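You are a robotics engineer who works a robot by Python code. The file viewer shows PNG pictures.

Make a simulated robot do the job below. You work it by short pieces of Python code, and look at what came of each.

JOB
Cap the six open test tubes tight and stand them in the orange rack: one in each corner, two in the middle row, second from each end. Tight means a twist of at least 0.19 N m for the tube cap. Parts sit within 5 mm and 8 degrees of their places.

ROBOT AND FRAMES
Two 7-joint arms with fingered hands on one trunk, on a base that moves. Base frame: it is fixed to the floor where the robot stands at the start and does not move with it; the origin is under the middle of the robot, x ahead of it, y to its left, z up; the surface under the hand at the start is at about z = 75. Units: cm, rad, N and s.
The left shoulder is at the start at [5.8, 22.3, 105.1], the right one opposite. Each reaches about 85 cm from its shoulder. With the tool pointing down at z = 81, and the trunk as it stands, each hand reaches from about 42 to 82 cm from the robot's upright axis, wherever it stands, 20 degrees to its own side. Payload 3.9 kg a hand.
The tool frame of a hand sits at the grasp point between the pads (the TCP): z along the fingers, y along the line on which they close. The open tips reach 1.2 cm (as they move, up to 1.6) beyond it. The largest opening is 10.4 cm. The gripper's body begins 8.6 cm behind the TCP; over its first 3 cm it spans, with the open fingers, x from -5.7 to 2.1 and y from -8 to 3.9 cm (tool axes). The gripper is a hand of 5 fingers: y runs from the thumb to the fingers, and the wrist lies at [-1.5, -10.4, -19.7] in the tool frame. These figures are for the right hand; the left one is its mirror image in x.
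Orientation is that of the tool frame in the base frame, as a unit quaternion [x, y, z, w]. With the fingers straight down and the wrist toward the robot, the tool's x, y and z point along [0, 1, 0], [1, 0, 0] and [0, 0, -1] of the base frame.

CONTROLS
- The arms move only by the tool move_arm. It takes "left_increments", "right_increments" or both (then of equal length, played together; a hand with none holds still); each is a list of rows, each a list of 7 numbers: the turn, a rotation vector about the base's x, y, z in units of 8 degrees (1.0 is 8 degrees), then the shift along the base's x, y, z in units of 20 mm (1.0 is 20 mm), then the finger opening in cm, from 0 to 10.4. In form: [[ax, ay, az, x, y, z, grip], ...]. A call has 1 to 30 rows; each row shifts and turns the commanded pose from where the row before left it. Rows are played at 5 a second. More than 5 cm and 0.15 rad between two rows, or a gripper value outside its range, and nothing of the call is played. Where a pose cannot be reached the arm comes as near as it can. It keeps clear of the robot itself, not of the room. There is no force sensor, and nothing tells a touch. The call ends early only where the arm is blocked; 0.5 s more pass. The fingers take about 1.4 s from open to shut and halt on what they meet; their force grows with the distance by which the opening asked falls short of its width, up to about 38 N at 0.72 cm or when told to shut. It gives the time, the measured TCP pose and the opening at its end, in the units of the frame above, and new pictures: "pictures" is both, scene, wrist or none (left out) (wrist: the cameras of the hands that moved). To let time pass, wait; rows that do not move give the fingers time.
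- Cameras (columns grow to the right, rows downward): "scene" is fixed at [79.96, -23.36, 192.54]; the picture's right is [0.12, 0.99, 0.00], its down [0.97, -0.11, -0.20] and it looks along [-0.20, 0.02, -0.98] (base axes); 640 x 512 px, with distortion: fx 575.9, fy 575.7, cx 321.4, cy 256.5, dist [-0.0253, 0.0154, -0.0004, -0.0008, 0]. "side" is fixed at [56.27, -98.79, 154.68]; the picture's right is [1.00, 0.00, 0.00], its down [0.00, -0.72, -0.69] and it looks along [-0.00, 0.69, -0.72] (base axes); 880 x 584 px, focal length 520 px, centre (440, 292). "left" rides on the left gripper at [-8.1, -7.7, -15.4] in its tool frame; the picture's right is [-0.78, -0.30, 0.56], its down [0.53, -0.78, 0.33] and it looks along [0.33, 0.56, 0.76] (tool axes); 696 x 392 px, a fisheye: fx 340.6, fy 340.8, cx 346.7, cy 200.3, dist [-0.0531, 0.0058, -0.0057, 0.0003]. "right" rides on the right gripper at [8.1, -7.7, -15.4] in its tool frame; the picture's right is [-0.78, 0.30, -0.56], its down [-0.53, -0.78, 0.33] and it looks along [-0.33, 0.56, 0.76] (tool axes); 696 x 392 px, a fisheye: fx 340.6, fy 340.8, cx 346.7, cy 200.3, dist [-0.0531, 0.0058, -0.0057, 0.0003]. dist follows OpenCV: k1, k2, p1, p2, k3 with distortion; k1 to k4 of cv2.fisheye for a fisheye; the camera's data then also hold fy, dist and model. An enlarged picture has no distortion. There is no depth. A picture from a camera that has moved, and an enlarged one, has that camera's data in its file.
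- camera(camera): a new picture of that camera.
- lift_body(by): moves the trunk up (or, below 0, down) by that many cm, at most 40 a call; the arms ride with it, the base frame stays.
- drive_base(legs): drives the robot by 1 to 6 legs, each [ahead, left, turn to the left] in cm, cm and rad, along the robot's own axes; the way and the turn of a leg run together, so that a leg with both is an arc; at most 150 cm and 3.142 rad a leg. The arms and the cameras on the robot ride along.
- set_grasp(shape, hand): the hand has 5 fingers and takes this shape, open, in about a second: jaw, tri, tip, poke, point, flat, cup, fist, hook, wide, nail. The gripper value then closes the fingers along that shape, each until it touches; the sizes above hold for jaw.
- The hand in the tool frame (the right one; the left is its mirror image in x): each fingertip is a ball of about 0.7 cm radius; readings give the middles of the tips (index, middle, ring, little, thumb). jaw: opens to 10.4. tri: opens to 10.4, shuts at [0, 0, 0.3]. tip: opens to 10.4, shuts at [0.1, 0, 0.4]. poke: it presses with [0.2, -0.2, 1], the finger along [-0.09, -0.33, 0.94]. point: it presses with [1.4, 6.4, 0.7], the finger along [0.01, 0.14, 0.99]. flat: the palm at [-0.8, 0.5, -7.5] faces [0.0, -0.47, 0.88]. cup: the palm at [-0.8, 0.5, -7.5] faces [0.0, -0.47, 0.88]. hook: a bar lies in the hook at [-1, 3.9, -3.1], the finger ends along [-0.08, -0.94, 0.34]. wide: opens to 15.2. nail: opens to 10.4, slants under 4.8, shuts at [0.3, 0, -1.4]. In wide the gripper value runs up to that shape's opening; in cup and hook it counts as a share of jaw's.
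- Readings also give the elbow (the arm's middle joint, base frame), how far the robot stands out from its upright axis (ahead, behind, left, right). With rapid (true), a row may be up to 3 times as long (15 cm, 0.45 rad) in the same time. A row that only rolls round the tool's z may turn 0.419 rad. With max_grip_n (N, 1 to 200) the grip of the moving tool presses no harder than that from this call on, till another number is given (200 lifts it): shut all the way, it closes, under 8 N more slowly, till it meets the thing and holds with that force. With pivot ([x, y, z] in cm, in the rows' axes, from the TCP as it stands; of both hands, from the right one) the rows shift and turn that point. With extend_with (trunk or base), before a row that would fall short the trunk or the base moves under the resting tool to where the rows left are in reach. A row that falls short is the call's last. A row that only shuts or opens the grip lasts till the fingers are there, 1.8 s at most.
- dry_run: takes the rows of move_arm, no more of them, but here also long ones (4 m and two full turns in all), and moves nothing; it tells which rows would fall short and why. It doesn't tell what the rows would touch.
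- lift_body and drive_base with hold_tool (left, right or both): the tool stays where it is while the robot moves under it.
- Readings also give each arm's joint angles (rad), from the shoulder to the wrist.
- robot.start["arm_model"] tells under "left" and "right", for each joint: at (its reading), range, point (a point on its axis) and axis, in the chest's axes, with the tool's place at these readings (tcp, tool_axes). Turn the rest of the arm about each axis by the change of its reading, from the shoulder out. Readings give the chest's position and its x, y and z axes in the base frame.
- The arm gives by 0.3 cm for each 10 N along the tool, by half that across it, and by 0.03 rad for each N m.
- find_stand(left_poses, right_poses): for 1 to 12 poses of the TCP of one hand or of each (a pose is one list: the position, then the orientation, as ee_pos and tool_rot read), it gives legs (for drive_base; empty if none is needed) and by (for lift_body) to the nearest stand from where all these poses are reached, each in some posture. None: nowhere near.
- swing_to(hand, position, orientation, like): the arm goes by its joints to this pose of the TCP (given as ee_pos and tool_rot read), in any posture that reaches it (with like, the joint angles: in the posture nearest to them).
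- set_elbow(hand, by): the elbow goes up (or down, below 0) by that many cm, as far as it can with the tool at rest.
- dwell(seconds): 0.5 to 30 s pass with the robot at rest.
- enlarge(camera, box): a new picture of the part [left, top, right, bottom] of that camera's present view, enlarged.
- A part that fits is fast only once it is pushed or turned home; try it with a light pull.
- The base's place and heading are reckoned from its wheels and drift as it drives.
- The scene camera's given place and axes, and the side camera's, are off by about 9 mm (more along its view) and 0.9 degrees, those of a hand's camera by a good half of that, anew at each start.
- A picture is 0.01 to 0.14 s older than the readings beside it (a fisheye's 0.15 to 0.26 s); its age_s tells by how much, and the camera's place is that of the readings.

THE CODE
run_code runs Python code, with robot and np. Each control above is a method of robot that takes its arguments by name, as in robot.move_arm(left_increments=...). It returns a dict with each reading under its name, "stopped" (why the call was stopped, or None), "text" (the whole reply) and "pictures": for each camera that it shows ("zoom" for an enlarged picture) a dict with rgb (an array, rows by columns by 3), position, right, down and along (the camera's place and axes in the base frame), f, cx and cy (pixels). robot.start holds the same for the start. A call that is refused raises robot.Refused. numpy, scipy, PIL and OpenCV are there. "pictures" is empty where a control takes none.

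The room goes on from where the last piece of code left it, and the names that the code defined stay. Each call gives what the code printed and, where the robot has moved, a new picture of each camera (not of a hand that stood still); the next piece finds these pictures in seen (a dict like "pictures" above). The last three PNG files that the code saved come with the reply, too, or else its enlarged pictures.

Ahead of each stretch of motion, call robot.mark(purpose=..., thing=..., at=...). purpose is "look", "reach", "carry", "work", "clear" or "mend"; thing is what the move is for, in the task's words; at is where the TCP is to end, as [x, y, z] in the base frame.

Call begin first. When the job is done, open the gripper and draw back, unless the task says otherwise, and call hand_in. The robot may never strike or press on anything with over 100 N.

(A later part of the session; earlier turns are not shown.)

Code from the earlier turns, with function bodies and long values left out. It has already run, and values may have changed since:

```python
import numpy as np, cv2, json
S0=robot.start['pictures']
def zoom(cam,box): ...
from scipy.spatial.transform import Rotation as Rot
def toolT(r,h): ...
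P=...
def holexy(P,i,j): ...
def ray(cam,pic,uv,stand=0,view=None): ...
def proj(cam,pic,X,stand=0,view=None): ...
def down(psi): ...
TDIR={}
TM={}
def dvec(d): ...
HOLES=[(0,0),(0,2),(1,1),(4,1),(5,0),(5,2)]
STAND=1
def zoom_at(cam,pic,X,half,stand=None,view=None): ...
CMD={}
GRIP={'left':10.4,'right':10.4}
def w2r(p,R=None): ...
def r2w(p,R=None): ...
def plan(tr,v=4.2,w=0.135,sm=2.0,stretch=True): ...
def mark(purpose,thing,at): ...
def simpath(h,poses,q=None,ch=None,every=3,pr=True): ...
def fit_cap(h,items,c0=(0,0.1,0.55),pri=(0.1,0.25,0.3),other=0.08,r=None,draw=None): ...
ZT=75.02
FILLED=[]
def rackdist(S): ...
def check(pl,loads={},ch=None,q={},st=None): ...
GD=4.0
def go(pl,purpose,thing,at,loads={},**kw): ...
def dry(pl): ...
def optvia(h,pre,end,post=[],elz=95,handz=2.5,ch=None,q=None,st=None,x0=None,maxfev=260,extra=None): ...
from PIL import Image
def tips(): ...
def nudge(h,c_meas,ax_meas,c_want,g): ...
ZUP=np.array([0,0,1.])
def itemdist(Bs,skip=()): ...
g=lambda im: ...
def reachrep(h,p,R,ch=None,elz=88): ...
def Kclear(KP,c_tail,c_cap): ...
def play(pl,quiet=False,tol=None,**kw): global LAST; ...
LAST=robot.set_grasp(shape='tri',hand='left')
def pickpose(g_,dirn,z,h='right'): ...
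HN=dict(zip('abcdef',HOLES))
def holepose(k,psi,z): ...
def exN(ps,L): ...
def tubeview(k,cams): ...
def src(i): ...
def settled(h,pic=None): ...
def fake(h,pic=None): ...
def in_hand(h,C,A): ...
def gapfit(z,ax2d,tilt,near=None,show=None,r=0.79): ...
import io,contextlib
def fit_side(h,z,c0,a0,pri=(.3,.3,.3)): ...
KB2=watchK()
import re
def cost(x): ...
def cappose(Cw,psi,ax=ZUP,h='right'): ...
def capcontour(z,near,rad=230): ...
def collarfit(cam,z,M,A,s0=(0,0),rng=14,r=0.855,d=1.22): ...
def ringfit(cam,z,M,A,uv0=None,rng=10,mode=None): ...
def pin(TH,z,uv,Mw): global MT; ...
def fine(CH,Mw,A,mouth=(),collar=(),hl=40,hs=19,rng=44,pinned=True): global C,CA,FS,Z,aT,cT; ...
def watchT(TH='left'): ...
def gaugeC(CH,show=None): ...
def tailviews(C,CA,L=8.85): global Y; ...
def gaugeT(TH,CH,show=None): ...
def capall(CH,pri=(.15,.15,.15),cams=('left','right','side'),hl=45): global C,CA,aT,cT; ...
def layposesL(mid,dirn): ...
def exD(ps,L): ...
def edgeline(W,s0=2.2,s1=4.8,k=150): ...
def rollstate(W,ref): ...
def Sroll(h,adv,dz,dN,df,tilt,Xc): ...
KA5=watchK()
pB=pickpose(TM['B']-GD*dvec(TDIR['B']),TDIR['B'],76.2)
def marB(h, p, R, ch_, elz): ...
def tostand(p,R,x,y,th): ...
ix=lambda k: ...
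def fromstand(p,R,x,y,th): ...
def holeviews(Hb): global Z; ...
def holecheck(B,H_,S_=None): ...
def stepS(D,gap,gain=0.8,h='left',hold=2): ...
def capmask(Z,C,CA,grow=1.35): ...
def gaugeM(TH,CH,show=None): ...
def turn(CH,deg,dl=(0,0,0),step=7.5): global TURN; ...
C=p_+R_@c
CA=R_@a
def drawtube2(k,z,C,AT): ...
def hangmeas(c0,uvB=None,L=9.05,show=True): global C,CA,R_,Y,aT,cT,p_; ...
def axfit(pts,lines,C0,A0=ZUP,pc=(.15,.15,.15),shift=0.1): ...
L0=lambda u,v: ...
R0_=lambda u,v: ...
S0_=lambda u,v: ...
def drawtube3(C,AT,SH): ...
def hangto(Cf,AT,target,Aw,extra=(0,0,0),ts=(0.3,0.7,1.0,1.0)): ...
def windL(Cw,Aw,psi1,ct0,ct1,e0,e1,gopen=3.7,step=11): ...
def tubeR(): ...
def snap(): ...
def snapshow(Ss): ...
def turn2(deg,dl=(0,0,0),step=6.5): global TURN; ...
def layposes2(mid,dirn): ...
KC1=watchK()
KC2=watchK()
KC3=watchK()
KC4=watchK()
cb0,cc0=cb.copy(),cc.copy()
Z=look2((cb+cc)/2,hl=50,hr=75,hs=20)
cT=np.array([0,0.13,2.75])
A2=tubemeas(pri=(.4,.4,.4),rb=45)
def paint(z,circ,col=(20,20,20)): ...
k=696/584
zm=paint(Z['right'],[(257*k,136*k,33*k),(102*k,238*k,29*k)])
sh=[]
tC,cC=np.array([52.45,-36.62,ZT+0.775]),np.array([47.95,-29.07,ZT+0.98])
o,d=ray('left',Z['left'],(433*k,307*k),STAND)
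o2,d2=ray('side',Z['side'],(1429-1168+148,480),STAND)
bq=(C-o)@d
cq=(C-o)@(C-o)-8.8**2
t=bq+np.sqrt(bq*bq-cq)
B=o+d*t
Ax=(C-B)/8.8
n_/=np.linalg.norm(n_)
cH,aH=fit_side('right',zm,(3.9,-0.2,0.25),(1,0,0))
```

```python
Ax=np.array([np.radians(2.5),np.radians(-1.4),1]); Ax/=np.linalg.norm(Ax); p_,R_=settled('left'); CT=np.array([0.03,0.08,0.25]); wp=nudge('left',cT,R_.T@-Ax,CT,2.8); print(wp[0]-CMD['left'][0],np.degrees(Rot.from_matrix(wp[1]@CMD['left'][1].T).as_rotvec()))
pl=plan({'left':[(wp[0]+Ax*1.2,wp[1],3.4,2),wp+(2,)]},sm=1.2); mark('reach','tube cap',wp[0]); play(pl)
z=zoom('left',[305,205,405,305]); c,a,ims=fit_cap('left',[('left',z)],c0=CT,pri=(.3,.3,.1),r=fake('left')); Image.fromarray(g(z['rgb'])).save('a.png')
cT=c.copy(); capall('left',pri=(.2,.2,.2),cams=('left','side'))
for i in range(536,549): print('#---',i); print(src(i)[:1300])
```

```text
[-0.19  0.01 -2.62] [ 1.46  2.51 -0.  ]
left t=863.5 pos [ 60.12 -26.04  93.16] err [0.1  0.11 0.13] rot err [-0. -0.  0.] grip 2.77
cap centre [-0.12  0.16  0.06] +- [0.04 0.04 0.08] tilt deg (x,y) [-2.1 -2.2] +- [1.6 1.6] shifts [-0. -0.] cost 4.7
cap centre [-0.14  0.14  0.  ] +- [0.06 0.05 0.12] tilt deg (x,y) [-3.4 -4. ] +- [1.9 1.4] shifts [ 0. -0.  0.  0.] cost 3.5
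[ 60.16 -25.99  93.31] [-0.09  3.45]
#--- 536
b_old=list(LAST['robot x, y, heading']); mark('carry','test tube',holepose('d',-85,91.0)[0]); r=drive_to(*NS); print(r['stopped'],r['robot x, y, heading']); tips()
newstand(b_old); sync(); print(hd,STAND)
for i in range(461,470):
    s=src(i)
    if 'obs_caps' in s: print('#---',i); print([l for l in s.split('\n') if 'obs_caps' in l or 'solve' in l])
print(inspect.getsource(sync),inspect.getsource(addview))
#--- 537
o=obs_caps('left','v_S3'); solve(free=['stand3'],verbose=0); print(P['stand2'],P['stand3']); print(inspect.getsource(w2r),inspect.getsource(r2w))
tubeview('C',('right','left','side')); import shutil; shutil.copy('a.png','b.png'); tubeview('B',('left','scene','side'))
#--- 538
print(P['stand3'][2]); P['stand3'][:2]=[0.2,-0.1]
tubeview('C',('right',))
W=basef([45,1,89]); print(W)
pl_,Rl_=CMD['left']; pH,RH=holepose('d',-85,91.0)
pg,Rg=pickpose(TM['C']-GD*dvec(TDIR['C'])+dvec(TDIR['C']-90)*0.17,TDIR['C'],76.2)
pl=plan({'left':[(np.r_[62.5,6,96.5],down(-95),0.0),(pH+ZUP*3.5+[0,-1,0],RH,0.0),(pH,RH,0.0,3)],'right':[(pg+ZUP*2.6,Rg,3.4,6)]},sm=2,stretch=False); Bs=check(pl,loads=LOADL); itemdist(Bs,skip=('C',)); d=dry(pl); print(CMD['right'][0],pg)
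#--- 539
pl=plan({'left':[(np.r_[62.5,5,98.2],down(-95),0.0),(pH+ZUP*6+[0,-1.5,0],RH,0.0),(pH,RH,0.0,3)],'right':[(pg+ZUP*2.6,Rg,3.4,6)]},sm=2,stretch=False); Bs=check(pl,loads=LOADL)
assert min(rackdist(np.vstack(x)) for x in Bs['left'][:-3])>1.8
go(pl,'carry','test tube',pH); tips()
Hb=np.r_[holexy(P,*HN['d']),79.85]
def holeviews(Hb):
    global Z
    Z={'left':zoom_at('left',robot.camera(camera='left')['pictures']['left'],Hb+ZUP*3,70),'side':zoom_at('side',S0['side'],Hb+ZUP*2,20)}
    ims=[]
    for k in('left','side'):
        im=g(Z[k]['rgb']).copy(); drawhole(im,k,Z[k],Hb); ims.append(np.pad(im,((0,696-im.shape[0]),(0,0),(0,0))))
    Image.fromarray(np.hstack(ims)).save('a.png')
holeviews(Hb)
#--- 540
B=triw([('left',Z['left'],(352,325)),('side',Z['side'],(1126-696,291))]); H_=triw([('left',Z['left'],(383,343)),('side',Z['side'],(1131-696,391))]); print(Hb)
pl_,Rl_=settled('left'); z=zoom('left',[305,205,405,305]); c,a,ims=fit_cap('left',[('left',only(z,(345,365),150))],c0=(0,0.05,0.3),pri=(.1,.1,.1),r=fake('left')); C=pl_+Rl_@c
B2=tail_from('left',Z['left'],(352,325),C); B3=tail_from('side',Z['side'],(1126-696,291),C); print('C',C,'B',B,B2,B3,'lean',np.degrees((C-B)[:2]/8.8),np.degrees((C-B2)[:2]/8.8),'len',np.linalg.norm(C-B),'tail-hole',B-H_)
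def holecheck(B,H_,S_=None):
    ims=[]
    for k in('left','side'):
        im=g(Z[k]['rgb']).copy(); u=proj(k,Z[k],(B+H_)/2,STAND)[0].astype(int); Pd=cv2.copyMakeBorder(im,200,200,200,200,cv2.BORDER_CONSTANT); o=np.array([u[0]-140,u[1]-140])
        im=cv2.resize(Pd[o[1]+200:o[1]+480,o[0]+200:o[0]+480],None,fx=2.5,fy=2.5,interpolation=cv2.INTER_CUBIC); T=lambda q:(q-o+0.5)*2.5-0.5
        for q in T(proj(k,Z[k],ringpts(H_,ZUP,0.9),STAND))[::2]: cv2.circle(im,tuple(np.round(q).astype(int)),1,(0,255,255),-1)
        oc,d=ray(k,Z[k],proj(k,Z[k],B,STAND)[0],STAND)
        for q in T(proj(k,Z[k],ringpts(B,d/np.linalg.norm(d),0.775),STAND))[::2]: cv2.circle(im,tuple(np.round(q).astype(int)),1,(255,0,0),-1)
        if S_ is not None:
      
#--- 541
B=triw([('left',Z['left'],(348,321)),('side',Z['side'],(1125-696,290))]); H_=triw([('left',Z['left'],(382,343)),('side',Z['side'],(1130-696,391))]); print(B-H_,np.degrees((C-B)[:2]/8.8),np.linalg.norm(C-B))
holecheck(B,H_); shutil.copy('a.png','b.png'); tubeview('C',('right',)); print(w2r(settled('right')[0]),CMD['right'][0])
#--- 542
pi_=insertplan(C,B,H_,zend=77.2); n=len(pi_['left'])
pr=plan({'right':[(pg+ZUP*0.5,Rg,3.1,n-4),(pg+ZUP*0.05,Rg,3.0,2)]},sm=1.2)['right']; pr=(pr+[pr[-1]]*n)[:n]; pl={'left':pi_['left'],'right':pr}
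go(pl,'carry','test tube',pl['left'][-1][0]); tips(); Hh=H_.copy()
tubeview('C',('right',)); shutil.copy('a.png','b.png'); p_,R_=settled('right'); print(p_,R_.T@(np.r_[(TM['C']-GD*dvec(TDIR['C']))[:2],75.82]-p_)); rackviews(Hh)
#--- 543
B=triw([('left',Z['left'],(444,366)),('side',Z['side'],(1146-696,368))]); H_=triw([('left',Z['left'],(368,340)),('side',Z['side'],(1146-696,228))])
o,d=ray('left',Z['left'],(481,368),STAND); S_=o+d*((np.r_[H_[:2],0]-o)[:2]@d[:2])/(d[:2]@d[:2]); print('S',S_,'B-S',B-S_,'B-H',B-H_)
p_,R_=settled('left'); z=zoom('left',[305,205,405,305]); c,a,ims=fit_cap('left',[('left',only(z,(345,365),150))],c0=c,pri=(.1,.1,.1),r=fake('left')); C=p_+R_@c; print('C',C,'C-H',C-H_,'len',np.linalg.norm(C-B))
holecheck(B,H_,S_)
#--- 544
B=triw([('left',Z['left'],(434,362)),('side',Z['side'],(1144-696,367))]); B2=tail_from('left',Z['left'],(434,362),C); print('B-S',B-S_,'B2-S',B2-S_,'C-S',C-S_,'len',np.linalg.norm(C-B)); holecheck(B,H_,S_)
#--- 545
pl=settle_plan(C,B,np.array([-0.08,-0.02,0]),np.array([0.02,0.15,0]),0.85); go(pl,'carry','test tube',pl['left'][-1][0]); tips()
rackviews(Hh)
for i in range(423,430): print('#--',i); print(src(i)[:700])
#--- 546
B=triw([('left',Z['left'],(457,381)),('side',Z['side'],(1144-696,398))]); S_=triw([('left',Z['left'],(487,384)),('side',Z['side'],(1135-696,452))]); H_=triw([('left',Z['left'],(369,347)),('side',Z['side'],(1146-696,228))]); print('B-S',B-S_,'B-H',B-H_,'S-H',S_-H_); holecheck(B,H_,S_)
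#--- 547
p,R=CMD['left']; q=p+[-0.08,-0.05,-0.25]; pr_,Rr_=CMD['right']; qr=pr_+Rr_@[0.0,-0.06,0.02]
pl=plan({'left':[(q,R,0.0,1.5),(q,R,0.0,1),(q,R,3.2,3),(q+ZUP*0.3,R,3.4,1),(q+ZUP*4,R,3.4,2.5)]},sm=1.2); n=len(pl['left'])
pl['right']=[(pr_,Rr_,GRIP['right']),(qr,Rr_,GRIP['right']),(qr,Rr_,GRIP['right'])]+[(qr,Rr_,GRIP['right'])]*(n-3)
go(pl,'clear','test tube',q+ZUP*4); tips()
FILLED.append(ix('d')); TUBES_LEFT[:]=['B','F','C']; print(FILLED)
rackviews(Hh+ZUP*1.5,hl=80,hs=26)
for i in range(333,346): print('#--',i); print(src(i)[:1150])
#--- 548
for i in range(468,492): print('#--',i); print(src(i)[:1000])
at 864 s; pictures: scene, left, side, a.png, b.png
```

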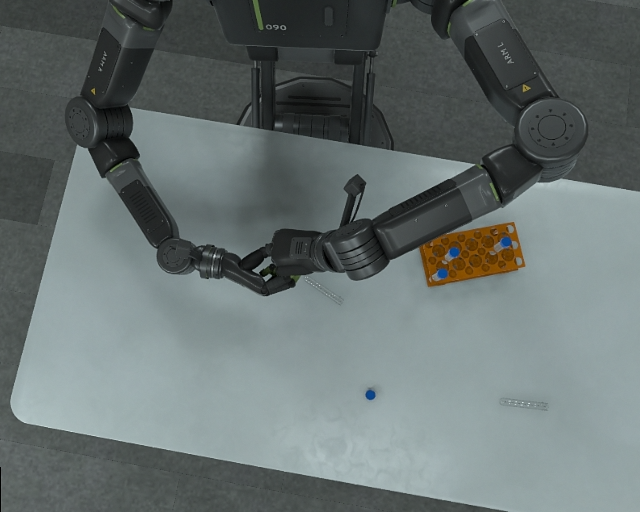

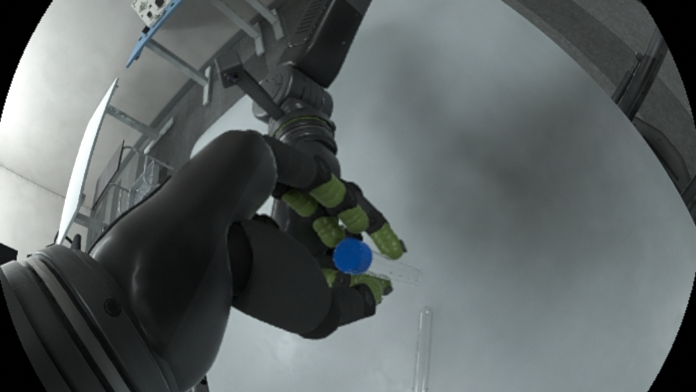

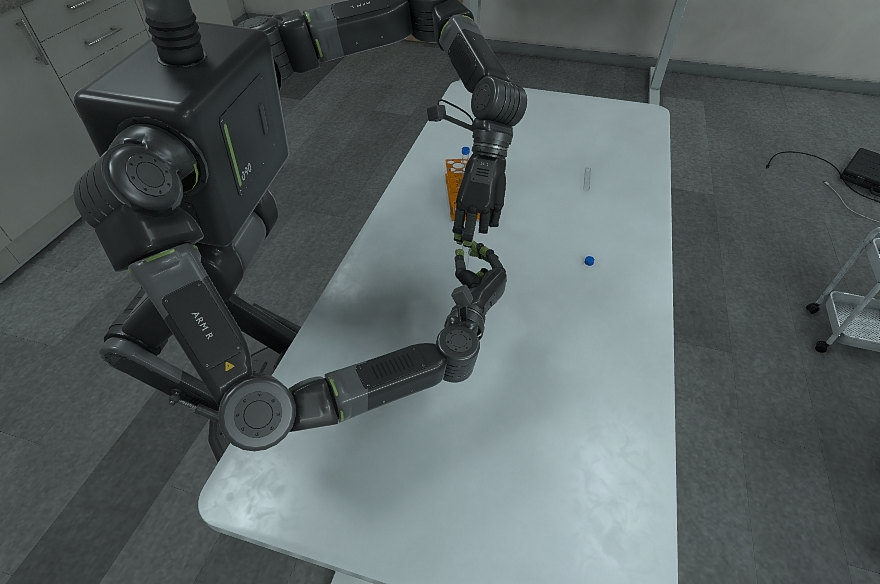

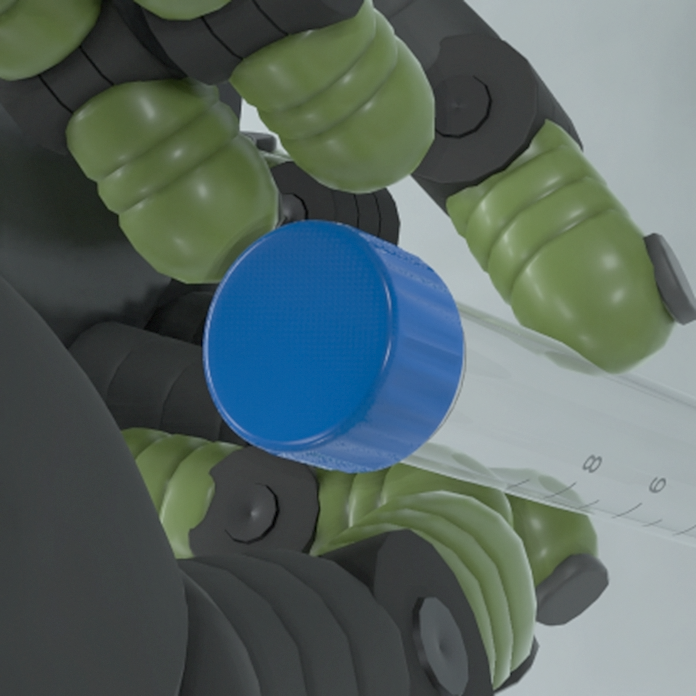

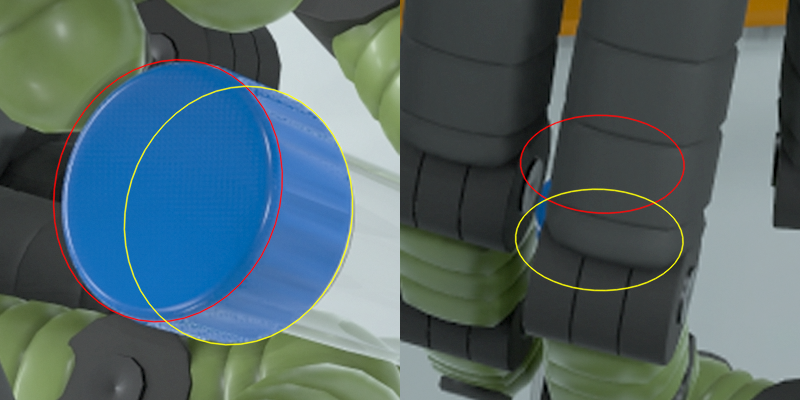

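```python
p,R=CMD['left']; q=p+R@[-0.13,0.10,-0.16]; mark('reach','tube cap',q); play({'left':[(p,R,GRIP['left']),(q,R,2.6),(q,R,0.0)]},max_grip_n=10); tips(); assert LAST['left_grip_width']>1.0
z=zoom('left',[305,205,405,305]); c,a,ims=fit_cap('left',[('left',z)],c0=CT,pri=(.3,.3,.1),r=fake('left')); Image.fromarray(g(z['rgb'])).save('a.png')
for k_ in 'fea':
    print(k_,holexy(P,*HN[k_]))
    for ps in range(-130,-20,15): print(ps,str(reachrep('left',holepose(k_,ps,85)[0],down(ps),elz=94))[:110])
print(TM,TDIR,GD,pB)
```

```text
left t=864.9 pos [ 59.94 -26.2   93.34] err [0.07 0.02 0.15] rot err [-0. -0.  0.] grip 1.07
left w 1.07 [[-0.99, 1.0, 0.37], [0.88, 1.64, 0.38], [-0.01, -1.42, 0.3]]
right w 1.06 [[0.87, 1.09, 0.43], [-0.86, 1.06, 0.48], [0.0, -1.45, 0.27]]
cap centre [ 0.1  -0.02  0.25] +- [0.05 0.04 0.1 ] tilt deg (x,y) [-3.1  0. ] +- [3.  4.8] shifts [-0.  0.] cost 0.7
f [64.73 17.81]
-130  [00 m 0.40 q [ 1.73  1.07 -2.07  1.08  2.34 -1.61 -2.23] el [ 44.  26. 114.]] [01 m 0.40 q [ 1.73  1.07 -2.07
-115  [00 m 0.50 q [ 1.67  1.17 -1.95  1.15  2.34 -1.51 -2.  ] el [ 42.  28. 114.]] [01 m 0.50 q [ 1.67  1.17 -1.95
-100  [00 m 0.59 q [ 1.4   1.27 -1.55  1.25  2.22 -1.42 -1.73] el [ 38.  30. 111.]] [01 m 0.63 q [ 1.57  1.27 -1.78
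-85  [00 m 0.72 q [ 1.1   1.35 -1.19  1.37  2.14 -1.29 -1.47] el [ 35.  32. 110.]] [01 m 0.77 q [ 1.34  1.36 -1.49
-70  [00 m 0.84 q [ 0.59  1.38 -0.63  1.5   2.   -1.16 -1.18] el [ 33.  32. 108.]] [01 m 0.95 q [ 1.2   1.44 -1.36
-55  [00 m 0.89 q [ 0.14  1.34 -0.12  1.62  1.81 -1.07 -0.85] el [ 30.  33. 106.]] [01 m 0.79 q [ 0.78  1.51 -0.95
-40  [00 m 0.77 q [ 0.01  1.08  0.24  1.75  1.41 -1.23 -0.51] el [28. 30. 99.]] [01 m 0.46 q [1.88 0.06 2.1  1.75 
-25  [00 m 0.65 q [ 0.    0.93  0.33  1.86  1.13 -1.31 -0.22] el [27. 28. 95.]] [01 m 0.41 q [1.9  0.01 2.12 1.86 
e [57.9  17.34]
-130  [00 m 0.47 q [ 1.81  1.3  -2.09  1.45  2.25 -1.53 -2.1 ] el [ 38.  31. 115.]] [01 m 0.47 q [ 1.81  1.3  -2.09
-115  [00 m 0.56 q [ 1.63  1.39 -1.86  1.5   2.23 -1.44 -1.88] el [ 35.  32. 113.]] [01 m 0.56 q [ 1.63  1.39 -1.86
-100  [00 m 0.67 q [ 1.07  1.48 -1.23  1.57  2.18 -1.34 -1.65] el [ 32.  33. 112.]] [01 m 0.67 q [ 1.07  1.48 -1.23
-85  [00 m 0.77 q [-0.09  1.46 -0.02  1.66  2.09 -1.23 -1.4 ] el [ 29.  34. 110.]] [01 m 0.83 q [-0.02  1.52 -0.15
-70  [00 m 0.75 q [-0.39  1.31  0.39  1.76  1.89 -1.2  -1.09] el [ 26.  33. 106.]] [01 m 0.75 q [-0.39  1.31  0.39
-55  [00 m 0.64 q [-0.26  1.03  0.5   1.87  1.56 -1.35 -0.77] el [24. 31. 98.]] [01 m 0.64 q [-0.49  1.21  0.54  1
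-40  [00 m 0.53 q [-0.23  0.88  0.57  1.98  1.32 -1.4  -0.51] el [22. 28. 94.]] [01 m 0.47 q [1.91 0.07 2.1  1.98 
-25  [00 m 0.43 q [-0.34  0.9   0.59  2.08  1.17 -1.28 -0.18] el [21. 29. 95.]] [01 m 0.42 q [1.92 0.02 2.11 2.08 
a [59.09  0.25]
-130  [00 m 0.65 q [ 1.62  1.06 -1.84  1.65  2.21 -1.31 -1.69] el [ 44.  26. 113.]] [01 m 0.69 q [ 1.62  1.06 -1.84
-115  [00 m 0.74 q [ 1.33  1.15 -1.46  1.73  2.06 -1.27 -1.41] el [ 41.  28. 109.]] [01 m 0.79 q [ 1.49  1.15 -1.66
-100  [00 m 0.69 q [ 0.79  1.14 -0.8   1.82  1.82 -1.31 -1.1 ] el [ 38.  29. 104.]] [01 m 0.69 q [ 0.79  1.14 -0.8 
-85  [00 m 0.59 q [ 0.43  1.   -0.31  1.93  1.57 -1.4  -0.82] el [35. 27. 97.]] [01 m 0.59 q [ 0.43  1.   -0.31  1
-70  [00 m 0.48 q [ 0.28  0.94 -0.14  2.03  1.38 -1.38 -0.55] el [33. 27. 95.]] [01 m 0.42 q [ 1.72  1.35 -1.97  2
-55  [00 m 0.38 q [ 0.2   0.93 -0.09  2.13  1.21 -1.32 -0.25] el [31. 27. 95.]] [01 m 0.11 q [ 0.2   0.93 -0.09  2
-40  [00 m 0.29 q [ 0.15  0.92 -0.09  2.23  1.   -1.32  0.07] el [30. 27. 94.]] [01 m 0.29 q [ 1.31  1.41 -1.56  2
-25  [00 m 0.21 q [ 0.18  0.99 -0.2   2.3   0.8  -1.32  0.45] el [31. 28. 96.]] [01 m 0.21 q [ 0.18  0.99 -0.2   2
{'A': array([ 54.33, -33.51,  75.81]), 'B': array([ 68.75, -18.31,  75.81]), 'C': array([ 58.48, -53.75,  75.85]), 'D': array([ 49.63, -40.73,  76.  ]), 'E': array([83.6 , -0.56, 75.81]), 'F': array([94.11, 20.25, 75.81])} {'A': np.float64(164.0120535324878), 'B': np.float64(49.43476261410108), 'C': np.float64(75.85930480959809), 'D': np.float64(101.08938373229473), 'E': np.float64(159.83335748306447), 'F': np.float64(76.72425966451499)} 4.0 (array([ 66.13, -21.53,  76.2 ]), array([[ 0.65,  0.76,  0.01],
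       [ 0.76, -0.65, -0.01],
       [ 0.  ,  0.02, -1.  ]]))
at 865 s; pictures: scene, left, side, a.png
```

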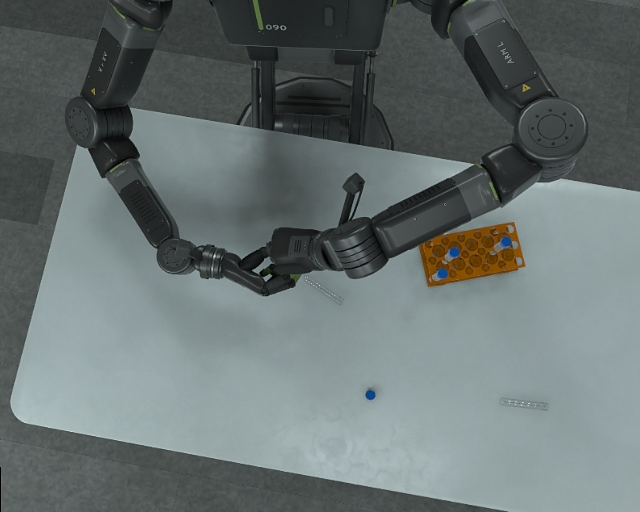

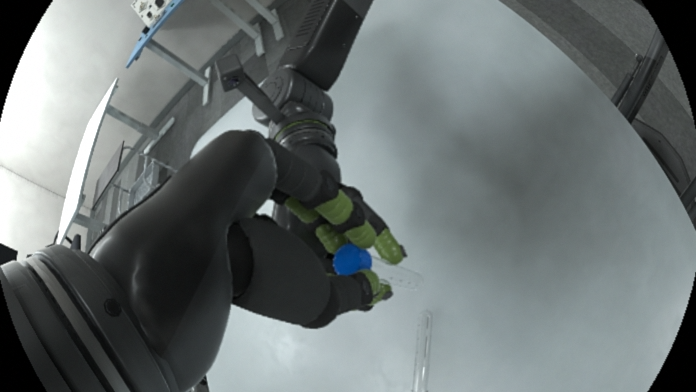

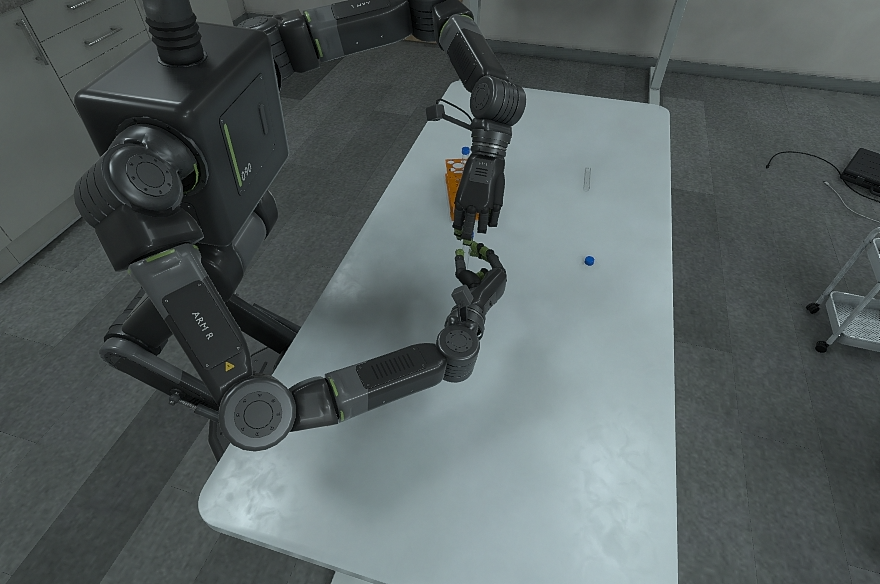

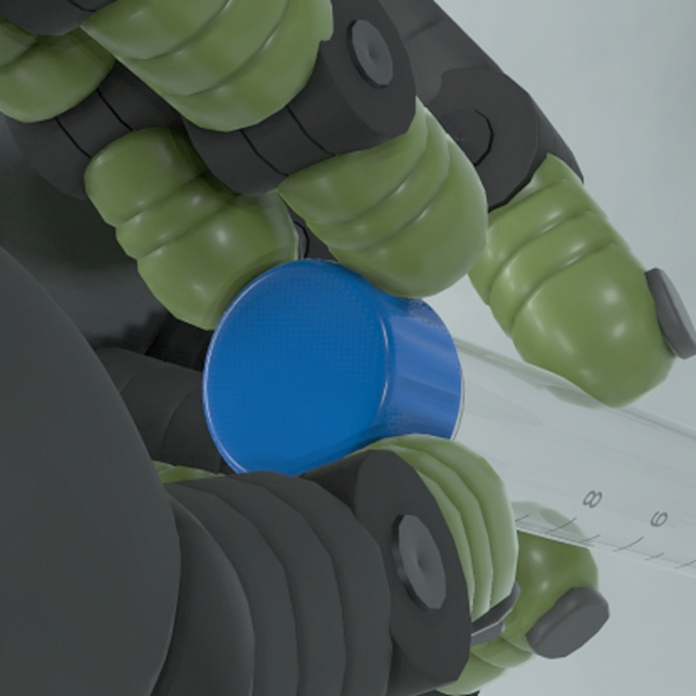

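```python
pl_,Rl_=CMD['left']
print([holexy(P,*HOLES[n]).round(1) for n in FILLED])
for k_ in 'ef':
  for ps in(-130,-115,-100,-85,-70,-55,-40):
    pH,RH=holepose(k_,ps,91.0)
    pl=plan({'left':[(pl_+[0.3,3,3.0],Rl_,0.0,2),(pH+ZUP*8+[0,-3,0],RH,0.0,10),(pH,RH,0.0,3),(pH-ZUP*6,RH,0.0,3),(pH-ZUP*6,RH,3.2,3),(pH-ZUP*2,RH,3.2,3)]},sm=1); s=io.StringIO()
    with contextlib.redirect_stdout(s): Bs=check(pl)
    dd=[min((np.hypot(np.maximum(np.linalg.norm(b[0][:,:2]-holexy(P,*HN[k]),axis=1)-1.0,0),np.maximum(b[0][:,2]-85.5,0))-b[0][:,3]).min() for b in Bs['left']) for k in 'bcd'+('e' if k_=='f' else '')]
    print(k_,ps,np.round(dd,2),s.getvalue().split('\n')[0][30:])
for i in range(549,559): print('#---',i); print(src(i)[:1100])
```

```text
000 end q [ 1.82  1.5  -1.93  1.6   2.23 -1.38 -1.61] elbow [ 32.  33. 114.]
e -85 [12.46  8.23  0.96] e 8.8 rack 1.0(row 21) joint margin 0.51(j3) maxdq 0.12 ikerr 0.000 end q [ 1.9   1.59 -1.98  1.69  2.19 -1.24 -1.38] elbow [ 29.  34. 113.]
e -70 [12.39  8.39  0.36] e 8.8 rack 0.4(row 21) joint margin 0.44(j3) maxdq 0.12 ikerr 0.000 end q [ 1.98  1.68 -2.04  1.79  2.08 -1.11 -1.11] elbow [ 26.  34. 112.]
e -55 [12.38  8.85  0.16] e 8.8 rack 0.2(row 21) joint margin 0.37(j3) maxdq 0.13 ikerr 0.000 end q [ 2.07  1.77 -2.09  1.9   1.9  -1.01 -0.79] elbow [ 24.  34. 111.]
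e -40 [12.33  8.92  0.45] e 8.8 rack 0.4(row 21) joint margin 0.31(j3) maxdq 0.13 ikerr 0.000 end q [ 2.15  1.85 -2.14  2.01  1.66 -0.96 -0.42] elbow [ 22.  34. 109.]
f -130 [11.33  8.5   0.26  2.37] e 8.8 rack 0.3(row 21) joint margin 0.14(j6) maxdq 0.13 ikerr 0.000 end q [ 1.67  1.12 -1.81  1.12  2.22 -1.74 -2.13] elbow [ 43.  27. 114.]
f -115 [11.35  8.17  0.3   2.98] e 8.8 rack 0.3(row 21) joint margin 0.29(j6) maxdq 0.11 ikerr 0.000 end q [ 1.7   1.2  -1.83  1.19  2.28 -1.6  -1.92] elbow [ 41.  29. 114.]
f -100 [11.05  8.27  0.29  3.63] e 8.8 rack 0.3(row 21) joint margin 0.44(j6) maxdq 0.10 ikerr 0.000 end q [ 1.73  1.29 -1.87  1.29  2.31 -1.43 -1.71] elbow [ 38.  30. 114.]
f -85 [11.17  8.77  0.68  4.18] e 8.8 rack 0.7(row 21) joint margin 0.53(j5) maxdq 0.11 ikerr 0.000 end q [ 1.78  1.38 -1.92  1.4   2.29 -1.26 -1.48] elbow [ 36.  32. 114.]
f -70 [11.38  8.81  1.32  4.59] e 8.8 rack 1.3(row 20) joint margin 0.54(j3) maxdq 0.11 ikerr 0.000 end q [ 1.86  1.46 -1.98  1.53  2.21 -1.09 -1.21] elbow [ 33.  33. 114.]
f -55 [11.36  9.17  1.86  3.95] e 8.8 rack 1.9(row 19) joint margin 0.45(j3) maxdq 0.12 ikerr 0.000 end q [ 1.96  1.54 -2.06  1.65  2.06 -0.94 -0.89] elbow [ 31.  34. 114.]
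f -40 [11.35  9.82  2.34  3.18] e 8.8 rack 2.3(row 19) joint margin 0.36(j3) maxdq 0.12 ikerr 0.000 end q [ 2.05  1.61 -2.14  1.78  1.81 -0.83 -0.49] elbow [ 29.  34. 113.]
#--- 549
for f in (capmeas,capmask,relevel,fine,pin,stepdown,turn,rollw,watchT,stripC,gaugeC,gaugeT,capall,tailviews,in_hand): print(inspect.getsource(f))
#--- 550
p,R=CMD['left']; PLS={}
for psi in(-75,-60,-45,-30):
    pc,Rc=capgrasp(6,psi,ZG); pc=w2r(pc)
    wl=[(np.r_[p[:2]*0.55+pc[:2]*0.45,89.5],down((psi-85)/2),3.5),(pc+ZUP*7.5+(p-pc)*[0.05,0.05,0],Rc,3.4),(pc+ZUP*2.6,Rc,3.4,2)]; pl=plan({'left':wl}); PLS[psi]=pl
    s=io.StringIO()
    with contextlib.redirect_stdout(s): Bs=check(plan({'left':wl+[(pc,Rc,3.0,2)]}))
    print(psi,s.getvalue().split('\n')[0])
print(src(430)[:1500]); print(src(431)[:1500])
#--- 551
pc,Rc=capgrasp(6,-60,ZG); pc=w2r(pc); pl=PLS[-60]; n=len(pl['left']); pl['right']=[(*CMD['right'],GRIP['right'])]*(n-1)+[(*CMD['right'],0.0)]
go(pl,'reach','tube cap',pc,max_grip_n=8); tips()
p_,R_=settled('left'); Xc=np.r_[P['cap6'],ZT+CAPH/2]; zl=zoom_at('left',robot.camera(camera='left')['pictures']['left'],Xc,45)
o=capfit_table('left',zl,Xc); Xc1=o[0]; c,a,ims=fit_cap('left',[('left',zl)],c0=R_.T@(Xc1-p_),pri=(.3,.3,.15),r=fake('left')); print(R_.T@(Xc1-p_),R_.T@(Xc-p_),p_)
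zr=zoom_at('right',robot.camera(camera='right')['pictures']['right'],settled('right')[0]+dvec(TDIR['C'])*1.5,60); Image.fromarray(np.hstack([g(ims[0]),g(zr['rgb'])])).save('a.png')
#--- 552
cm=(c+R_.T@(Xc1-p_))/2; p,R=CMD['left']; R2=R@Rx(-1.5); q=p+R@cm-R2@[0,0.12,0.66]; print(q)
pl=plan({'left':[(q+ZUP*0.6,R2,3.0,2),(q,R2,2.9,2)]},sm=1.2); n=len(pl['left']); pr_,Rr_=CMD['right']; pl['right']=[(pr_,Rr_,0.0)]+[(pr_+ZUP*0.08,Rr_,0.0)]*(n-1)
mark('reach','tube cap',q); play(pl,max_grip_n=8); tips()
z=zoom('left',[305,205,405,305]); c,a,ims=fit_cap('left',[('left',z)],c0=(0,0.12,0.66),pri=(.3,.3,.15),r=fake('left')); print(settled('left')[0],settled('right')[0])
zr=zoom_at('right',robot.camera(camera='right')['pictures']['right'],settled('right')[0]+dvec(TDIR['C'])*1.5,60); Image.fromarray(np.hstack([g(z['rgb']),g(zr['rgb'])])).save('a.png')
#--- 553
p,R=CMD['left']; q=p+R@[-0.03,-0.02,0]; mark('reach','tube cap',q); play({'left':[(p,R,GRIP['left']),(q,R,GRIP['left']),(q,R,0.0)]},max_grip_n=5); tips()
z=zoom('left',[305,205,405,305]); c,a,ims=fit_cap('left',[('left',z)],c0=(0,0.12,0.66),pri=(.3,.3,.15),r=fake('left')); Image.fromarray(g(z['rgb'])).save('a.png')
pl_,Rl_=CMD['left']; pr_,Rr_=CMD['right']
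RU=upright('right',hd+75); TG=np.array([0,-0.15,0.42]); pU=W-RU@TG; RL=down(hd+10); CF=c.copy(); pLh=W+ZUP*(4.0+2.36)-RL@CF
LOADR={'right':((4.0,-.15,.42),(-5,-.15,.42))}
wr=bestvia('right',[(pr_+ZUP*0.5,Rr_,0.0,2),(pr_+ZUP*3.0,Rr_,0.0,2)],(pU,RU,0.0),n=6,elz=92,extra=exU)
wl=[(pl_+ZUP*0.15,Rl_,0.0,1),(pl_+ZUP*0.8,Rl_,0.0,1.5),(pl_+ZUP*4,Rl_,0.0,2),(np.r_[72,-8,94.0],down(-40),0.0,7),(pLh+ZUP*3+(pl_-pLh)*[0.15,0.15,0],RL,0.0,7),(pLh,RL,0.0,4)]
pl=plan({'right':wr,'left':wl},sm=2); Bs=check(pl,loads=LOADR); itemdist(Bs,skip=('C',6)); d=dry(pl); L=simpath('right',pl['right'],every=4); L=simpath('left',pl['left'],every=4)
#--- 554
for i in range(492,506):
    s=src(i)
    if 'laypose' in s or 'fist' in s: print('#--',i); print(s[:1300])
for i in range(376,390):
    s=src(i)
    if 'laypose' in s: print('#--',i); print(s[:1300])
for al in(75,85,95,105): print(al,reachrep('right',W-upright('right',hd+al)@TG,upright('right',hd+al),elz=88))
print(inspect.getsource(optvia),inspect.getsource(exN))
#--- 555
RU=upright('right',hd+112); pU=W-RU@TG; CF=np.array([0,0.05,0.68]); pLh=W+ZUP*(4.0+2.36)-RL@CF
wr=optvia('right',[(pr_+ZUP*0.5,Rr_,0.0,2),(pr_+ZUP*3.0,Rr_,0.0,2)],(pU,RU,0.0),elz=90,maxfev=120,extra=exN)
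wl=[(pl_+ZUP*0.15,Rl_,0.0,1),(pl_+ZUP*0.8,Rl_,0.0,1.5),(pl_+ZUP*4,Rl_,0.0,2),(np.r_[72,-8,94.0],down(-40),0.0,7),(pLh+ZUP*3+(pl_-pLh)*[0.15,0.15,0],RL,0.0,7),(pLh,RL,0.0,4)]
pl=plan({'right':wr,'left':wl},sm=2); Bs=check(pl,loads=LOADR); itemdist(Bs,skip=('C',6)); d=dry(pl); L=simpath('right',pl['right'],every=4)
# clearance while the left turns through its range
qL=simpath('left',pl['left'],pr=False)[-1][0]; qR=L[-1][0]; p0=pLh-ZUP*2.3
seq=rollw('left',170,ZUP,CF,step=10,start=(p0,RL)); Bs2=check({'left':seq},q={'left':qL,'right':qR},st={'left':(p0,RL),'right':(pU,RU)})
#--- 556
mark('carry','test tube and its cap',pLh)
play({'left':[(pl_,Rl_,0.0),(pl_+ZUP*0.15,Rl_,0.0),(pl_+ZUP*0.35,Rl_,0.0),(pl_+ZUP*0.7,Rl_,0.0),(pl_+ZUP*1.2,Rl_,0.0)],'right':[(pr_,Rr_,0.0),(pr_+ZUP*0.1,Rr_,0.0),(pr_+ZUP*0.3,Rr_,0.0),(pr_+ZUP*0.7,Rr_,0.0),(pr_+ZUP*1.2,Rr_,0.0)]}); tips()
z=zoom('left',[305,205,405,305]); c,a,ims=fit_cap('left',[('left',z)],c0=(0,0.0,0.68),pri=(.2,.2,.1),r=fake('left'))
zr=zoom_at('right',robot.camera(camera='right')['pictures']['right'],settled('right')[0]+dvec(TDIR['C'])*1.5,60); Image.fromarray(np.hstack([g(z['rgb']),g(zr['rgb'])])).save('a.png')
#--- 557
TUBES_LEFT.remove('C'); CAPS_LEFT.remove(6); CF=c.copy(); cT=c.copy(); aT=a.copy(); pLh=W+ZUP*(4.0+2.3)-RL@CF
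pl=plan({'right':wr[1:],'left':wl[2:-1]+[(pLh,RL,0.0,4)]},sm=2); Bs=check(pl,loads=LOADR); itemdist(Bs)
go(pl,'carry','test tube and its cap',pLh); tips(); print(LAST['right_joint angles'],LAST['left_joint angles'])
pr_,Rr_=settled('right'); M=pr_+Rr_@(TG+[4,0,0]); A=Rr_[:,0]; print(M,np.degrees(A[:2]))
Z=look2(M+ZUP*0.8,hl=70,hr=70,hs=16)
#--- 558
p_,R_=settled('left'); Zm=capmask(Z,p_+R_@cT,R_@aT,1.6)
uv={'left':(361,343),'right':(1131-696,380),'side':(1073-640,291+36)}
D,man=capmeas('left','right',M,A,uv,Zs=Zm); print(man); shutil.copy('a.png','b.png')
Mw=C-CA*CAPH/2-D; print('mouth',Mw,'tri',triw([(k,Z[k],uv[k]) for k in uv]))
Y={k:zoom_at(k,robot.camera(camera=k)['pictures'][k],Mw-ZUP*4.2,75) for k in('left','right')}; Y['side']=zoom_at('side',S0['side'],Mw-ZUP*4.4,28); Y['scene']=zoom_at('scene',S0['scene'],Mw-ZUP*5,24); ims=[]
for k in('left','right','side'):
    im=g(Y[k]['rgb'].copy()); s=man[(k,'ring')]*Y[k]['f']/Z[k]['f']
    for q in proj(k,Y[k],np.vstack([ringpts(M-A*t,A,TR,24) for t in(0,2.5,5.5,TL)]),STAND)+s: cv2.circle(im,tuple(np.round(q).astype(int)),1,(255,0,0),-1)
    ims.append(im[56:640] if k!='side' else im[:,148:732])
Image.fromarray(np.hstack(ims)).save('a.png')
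at 865 s; pictures: none, as the robot has not moved
```

```python
for ps in(-130,-115,-100):
    pH,RH=holepose('e',ps,91.0)
    pl=plan({'left':[(pl_+[0.3,3,3.0],Rl_,0.0,2),(pH+ZUP*8+[0,-3,0],RH,0.0,10),(pH,RH,0.0,3),(pH-ZUP*6,RH,0.0,3),(pH-ZUP*6,RH,3.2,3),(pH-ZUP*2,RH,3.2,3)]},sm=1); s=io.StringIO()
    with contextlib.redirect_stdout(s): Bs=check(pl)
    print(ps,s.getvalue().split('\n')[0][30:])
LOADL={'left':(CT,CT+[0,0,8.8])}; pH,RH=holepose('e',-112,91.0); p,R=CMD['right']; pg,Rg=pickpose(TM['B']-GD*dvec(TDIR['B']),TDIR['B'],76.2); print(pg,reachrep('right',pg,Rg,elz=85))
wr=optvia('right',[(p,R,4.5,2),(p-R[:,2]*4.5,R,5.0,2)],(pg+ZUP*2.8,Rg,3.5),elz=88,maxfev=120,extra=exN)
pl=plan({'right':wr,'left':[(None,None,0.0,4.5),(pl_+[0.0,3,1.0],Rl_,0.0,2),(np.r_[57.5,-3,98.0],down(-108),0.0),(pH+ZUP*6.5+[-0.3,-3.5,0],RH,0.0),(pH+ZUP*2.5,RH,0.0,2),(pH,RH,0.0,2)]},sm=2,stretch=False); Bs=check(pl,loads=LOADL); itemdist(Bs,skip=('B',)); d=dry(pl); L=simpath('right',pl['right'],every=3)
print(np.round([rackdist(np.vstack(x)) for x in Bs['left']],1))
```

```text
-130 e 8.8 rack 2.5(row 19) joint margin 0.20(j6) maxdq 0.11 ikerr 0.000 end q [ 1.74  1.34 -1.85  1.48  2.2  -1.66 -2.01] elbow [ 37.  31. 114.]
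-115 e 8.8 rack 2.2(row 20) joint margin 0.33(j6) maxdq 0.10 ikerr 0.000 end q [ 1.77  1.42 -1.89  1.53  2.23 -1.53 -1.82] elbow [ 34.  32. 114.]
-100 e 8.8 rack 1.6(row 21) joint margin 0.47(j6) maxdq 0.11 ikerr 0.000 end q [ 1.82  1.5  -1.93  1.6   2.23 -1.38 -1.61] elbow [ 32.  33. 114.]
[ 66.03 -21.36  76.2 ]  [00 m 0.33 q [ 1.27 -0.07 -1.7   1.29  0.64 -1.65  2.  ] el [ 46. -43. 102.]] [01 m 0.33 q [ 1.27 -0.07 -1.7   1.29 -2.5   1.65 -1.14] el [ 46. -43. 102.]]
right via [-0.13 -0.26  0.17 -0.25  0.15  0.3 ] cost 0.92
left: arm-table 31.2 hand-table 5.9 rack 1.0(row 22) joint margin 0.40(j6) maxdq 0.12 ikerr 0.000 end q [ 1.82  1.44 -1.88  1.55  2.24 -1.54 -1.74] elbow [ 34.  33. 114.]
right: arm-table 8.0 hand-table 2.8 rack 10.5(row 23) joint margin 0.31(j2) maxdq 0.22 ikerr 0.000 end q [ 1.49 -0.09 -1.89  1.34  0.9  -1.57  2.12] elbow [ 48. -43. 109.]
left-right clearance [-0.9 -0.9 -0.9 -0.2  0.4  1.5  3.8  5.7  7.9 11.3 15.  18.7 22.6 25.5 26.6 27.7 28.6 28.5 27.3 25.3 22.6 20.5 19.6 19.6]
left to loose parts 28.8 (row 8)
right to loose parts 18.7 (row 23)
rows 23 | every row is in reach
right 0 [ 0.7   0.56 -0.93  1.42  2.48 -0.82 -0.13] el [ 30. -61.  92.] err 0.000 dq 0.00
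right 3 [ 0.7   0.56 -0.93  1.42  2.48 -0.82 -0.13] el [ 30. -61.  92.] err 0.000 dq 0.00
right 6 [ 0.73  0.59 -0.91  1.34  2.5  -0.91 -0.13] el [ 31. -62.  93.] err 0.000 dq 0.04
right 9 [ 0.96  0.71 -1.16  1.51  2.21 -0.72  0.2 ] el [ 32. -65.  98.] err 0.000 dq 0.15
right 12 [ 1.31  0.71 -1.51  1.65  1.72 -0.68  0.79] el [ 36. -66. 106.] err 0.000 dq 0.20
right 15 [ 1.51  0.55 -1.69  1.7   1.31 -0.9   1.31] el [ 41. -62. 110.] err 0.000 dq 0.19
right 18 [ 1.54  0.29 -1.8   1.67  0.97 -1.22  1.85] el [ 45. -55. 110.] err 0.000 dq 0.15
right 21 [ 1.5  -0.04 -1.88  1.4   0.9  -1.53  2.1 ] el [ 48. -44. 109.] err 0.000 dq 0.11
right 23 [ 1.49 -0.09 -1.89  1.34  0.9  -1.57  2.12] el [ 48. -43. 109.] err 0.000 dq 0.00
[24.2 24.2 24.2 24.2 24.2 24.1 23.6 22.1 19.5 16.1 12.8 10.1  8.4  5.6  4.   4.9  3.8  2.5  2.5  2.9  1.8  1.1  1.   1. ]
at 865 s; pictures: scene, side
```

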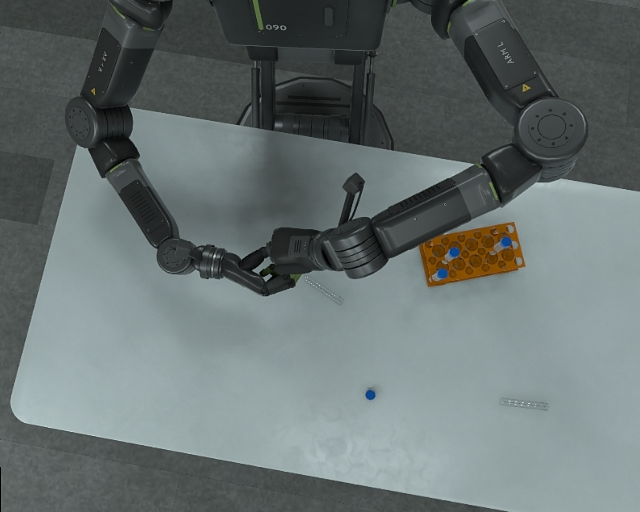

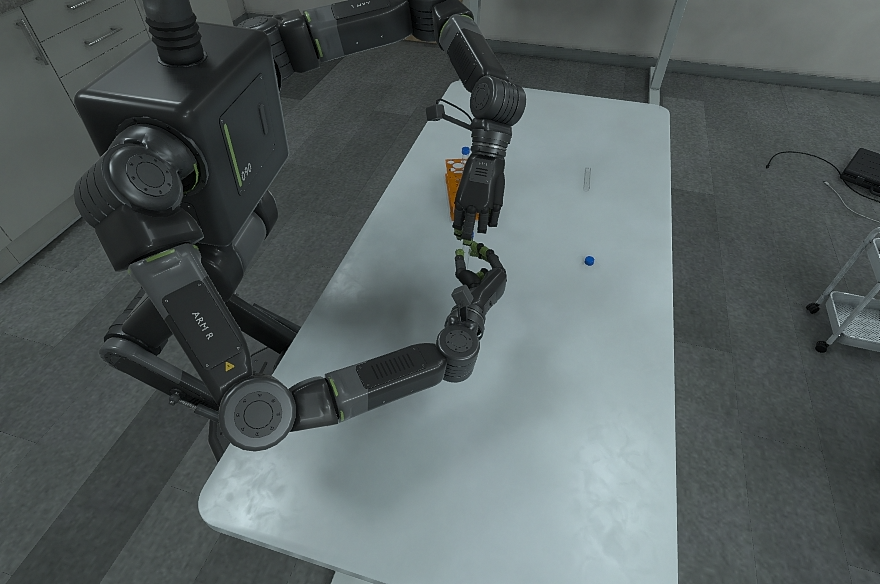

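```python
go(pl,'carry','test tube',pH); tips()
Hb=np.r_[holexy(P,*HN['e']),79.85]; holeviews(Hb)
```

```text
rows 23 | every row is in reach
right t=871.5 pos [ 65.93 -21.29  78.95] err [-0.1   0.07 -0.05] rot err [ 0.   -0.    0.01] grip 3.71
left t=871.5 pos [57.83 17.55 91.22] err [ 0.02 -0.01  0.22] rot err [ 0.   -0.01  0.  ] grip 1.09
left w 1.09 [[-0.87, 0.87, 0.3], [0.88, 1.64, 0.38], [0.03, -1.25, 0.4]]
right w 3.71 [[0.86, 2.54, 0.36], [-0.76, 2.51, 0.32], [0.0, -2.59, 0.32]]
at 872 s; pictures: scene, right, left, side, a.png
```

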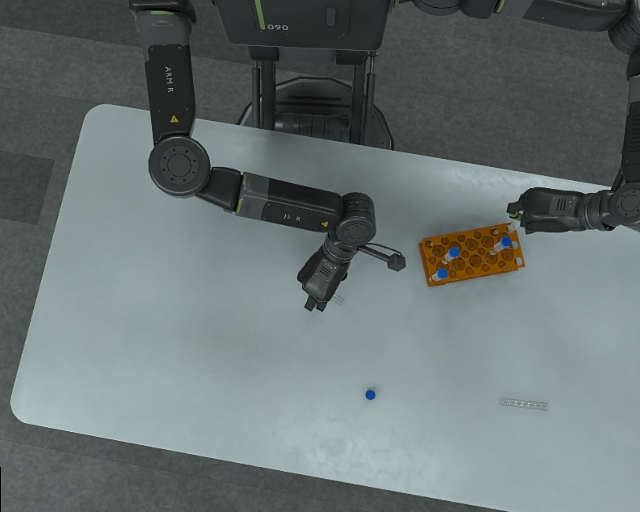

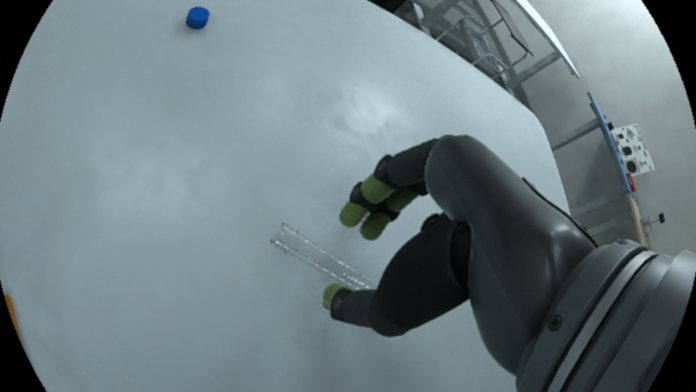

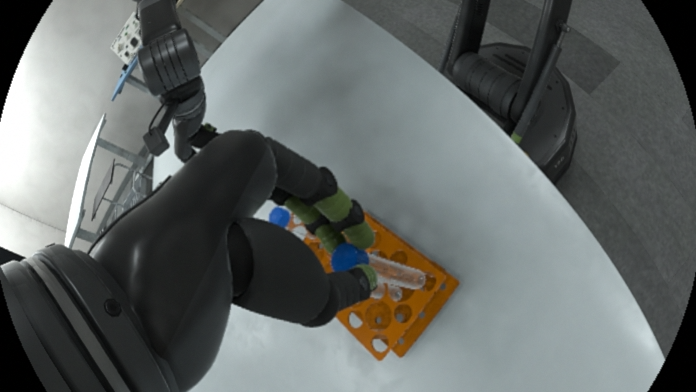

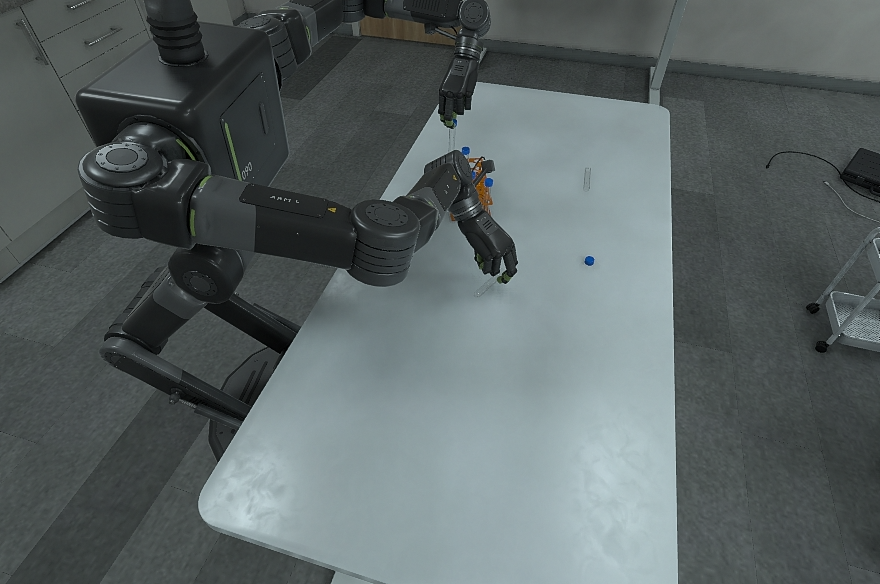

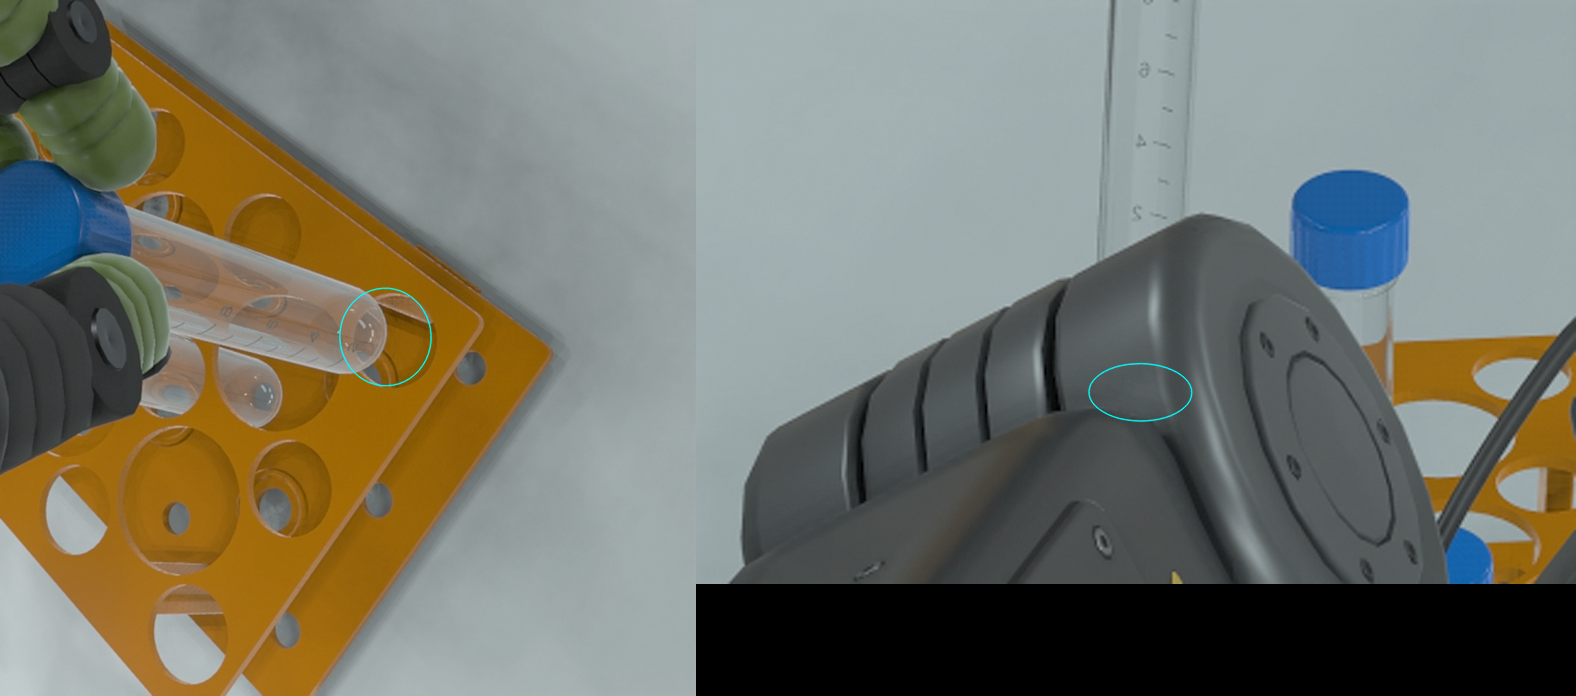

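```python
tubeview('B',('right','scene','side')); print(w2r(settled('right')[0]),CMD['right'][0])
```

```text
[ 66.01 -21.37  78.85] [ 66.03 -21.36  79.  ]
at 872 s; pictures: a.png
```

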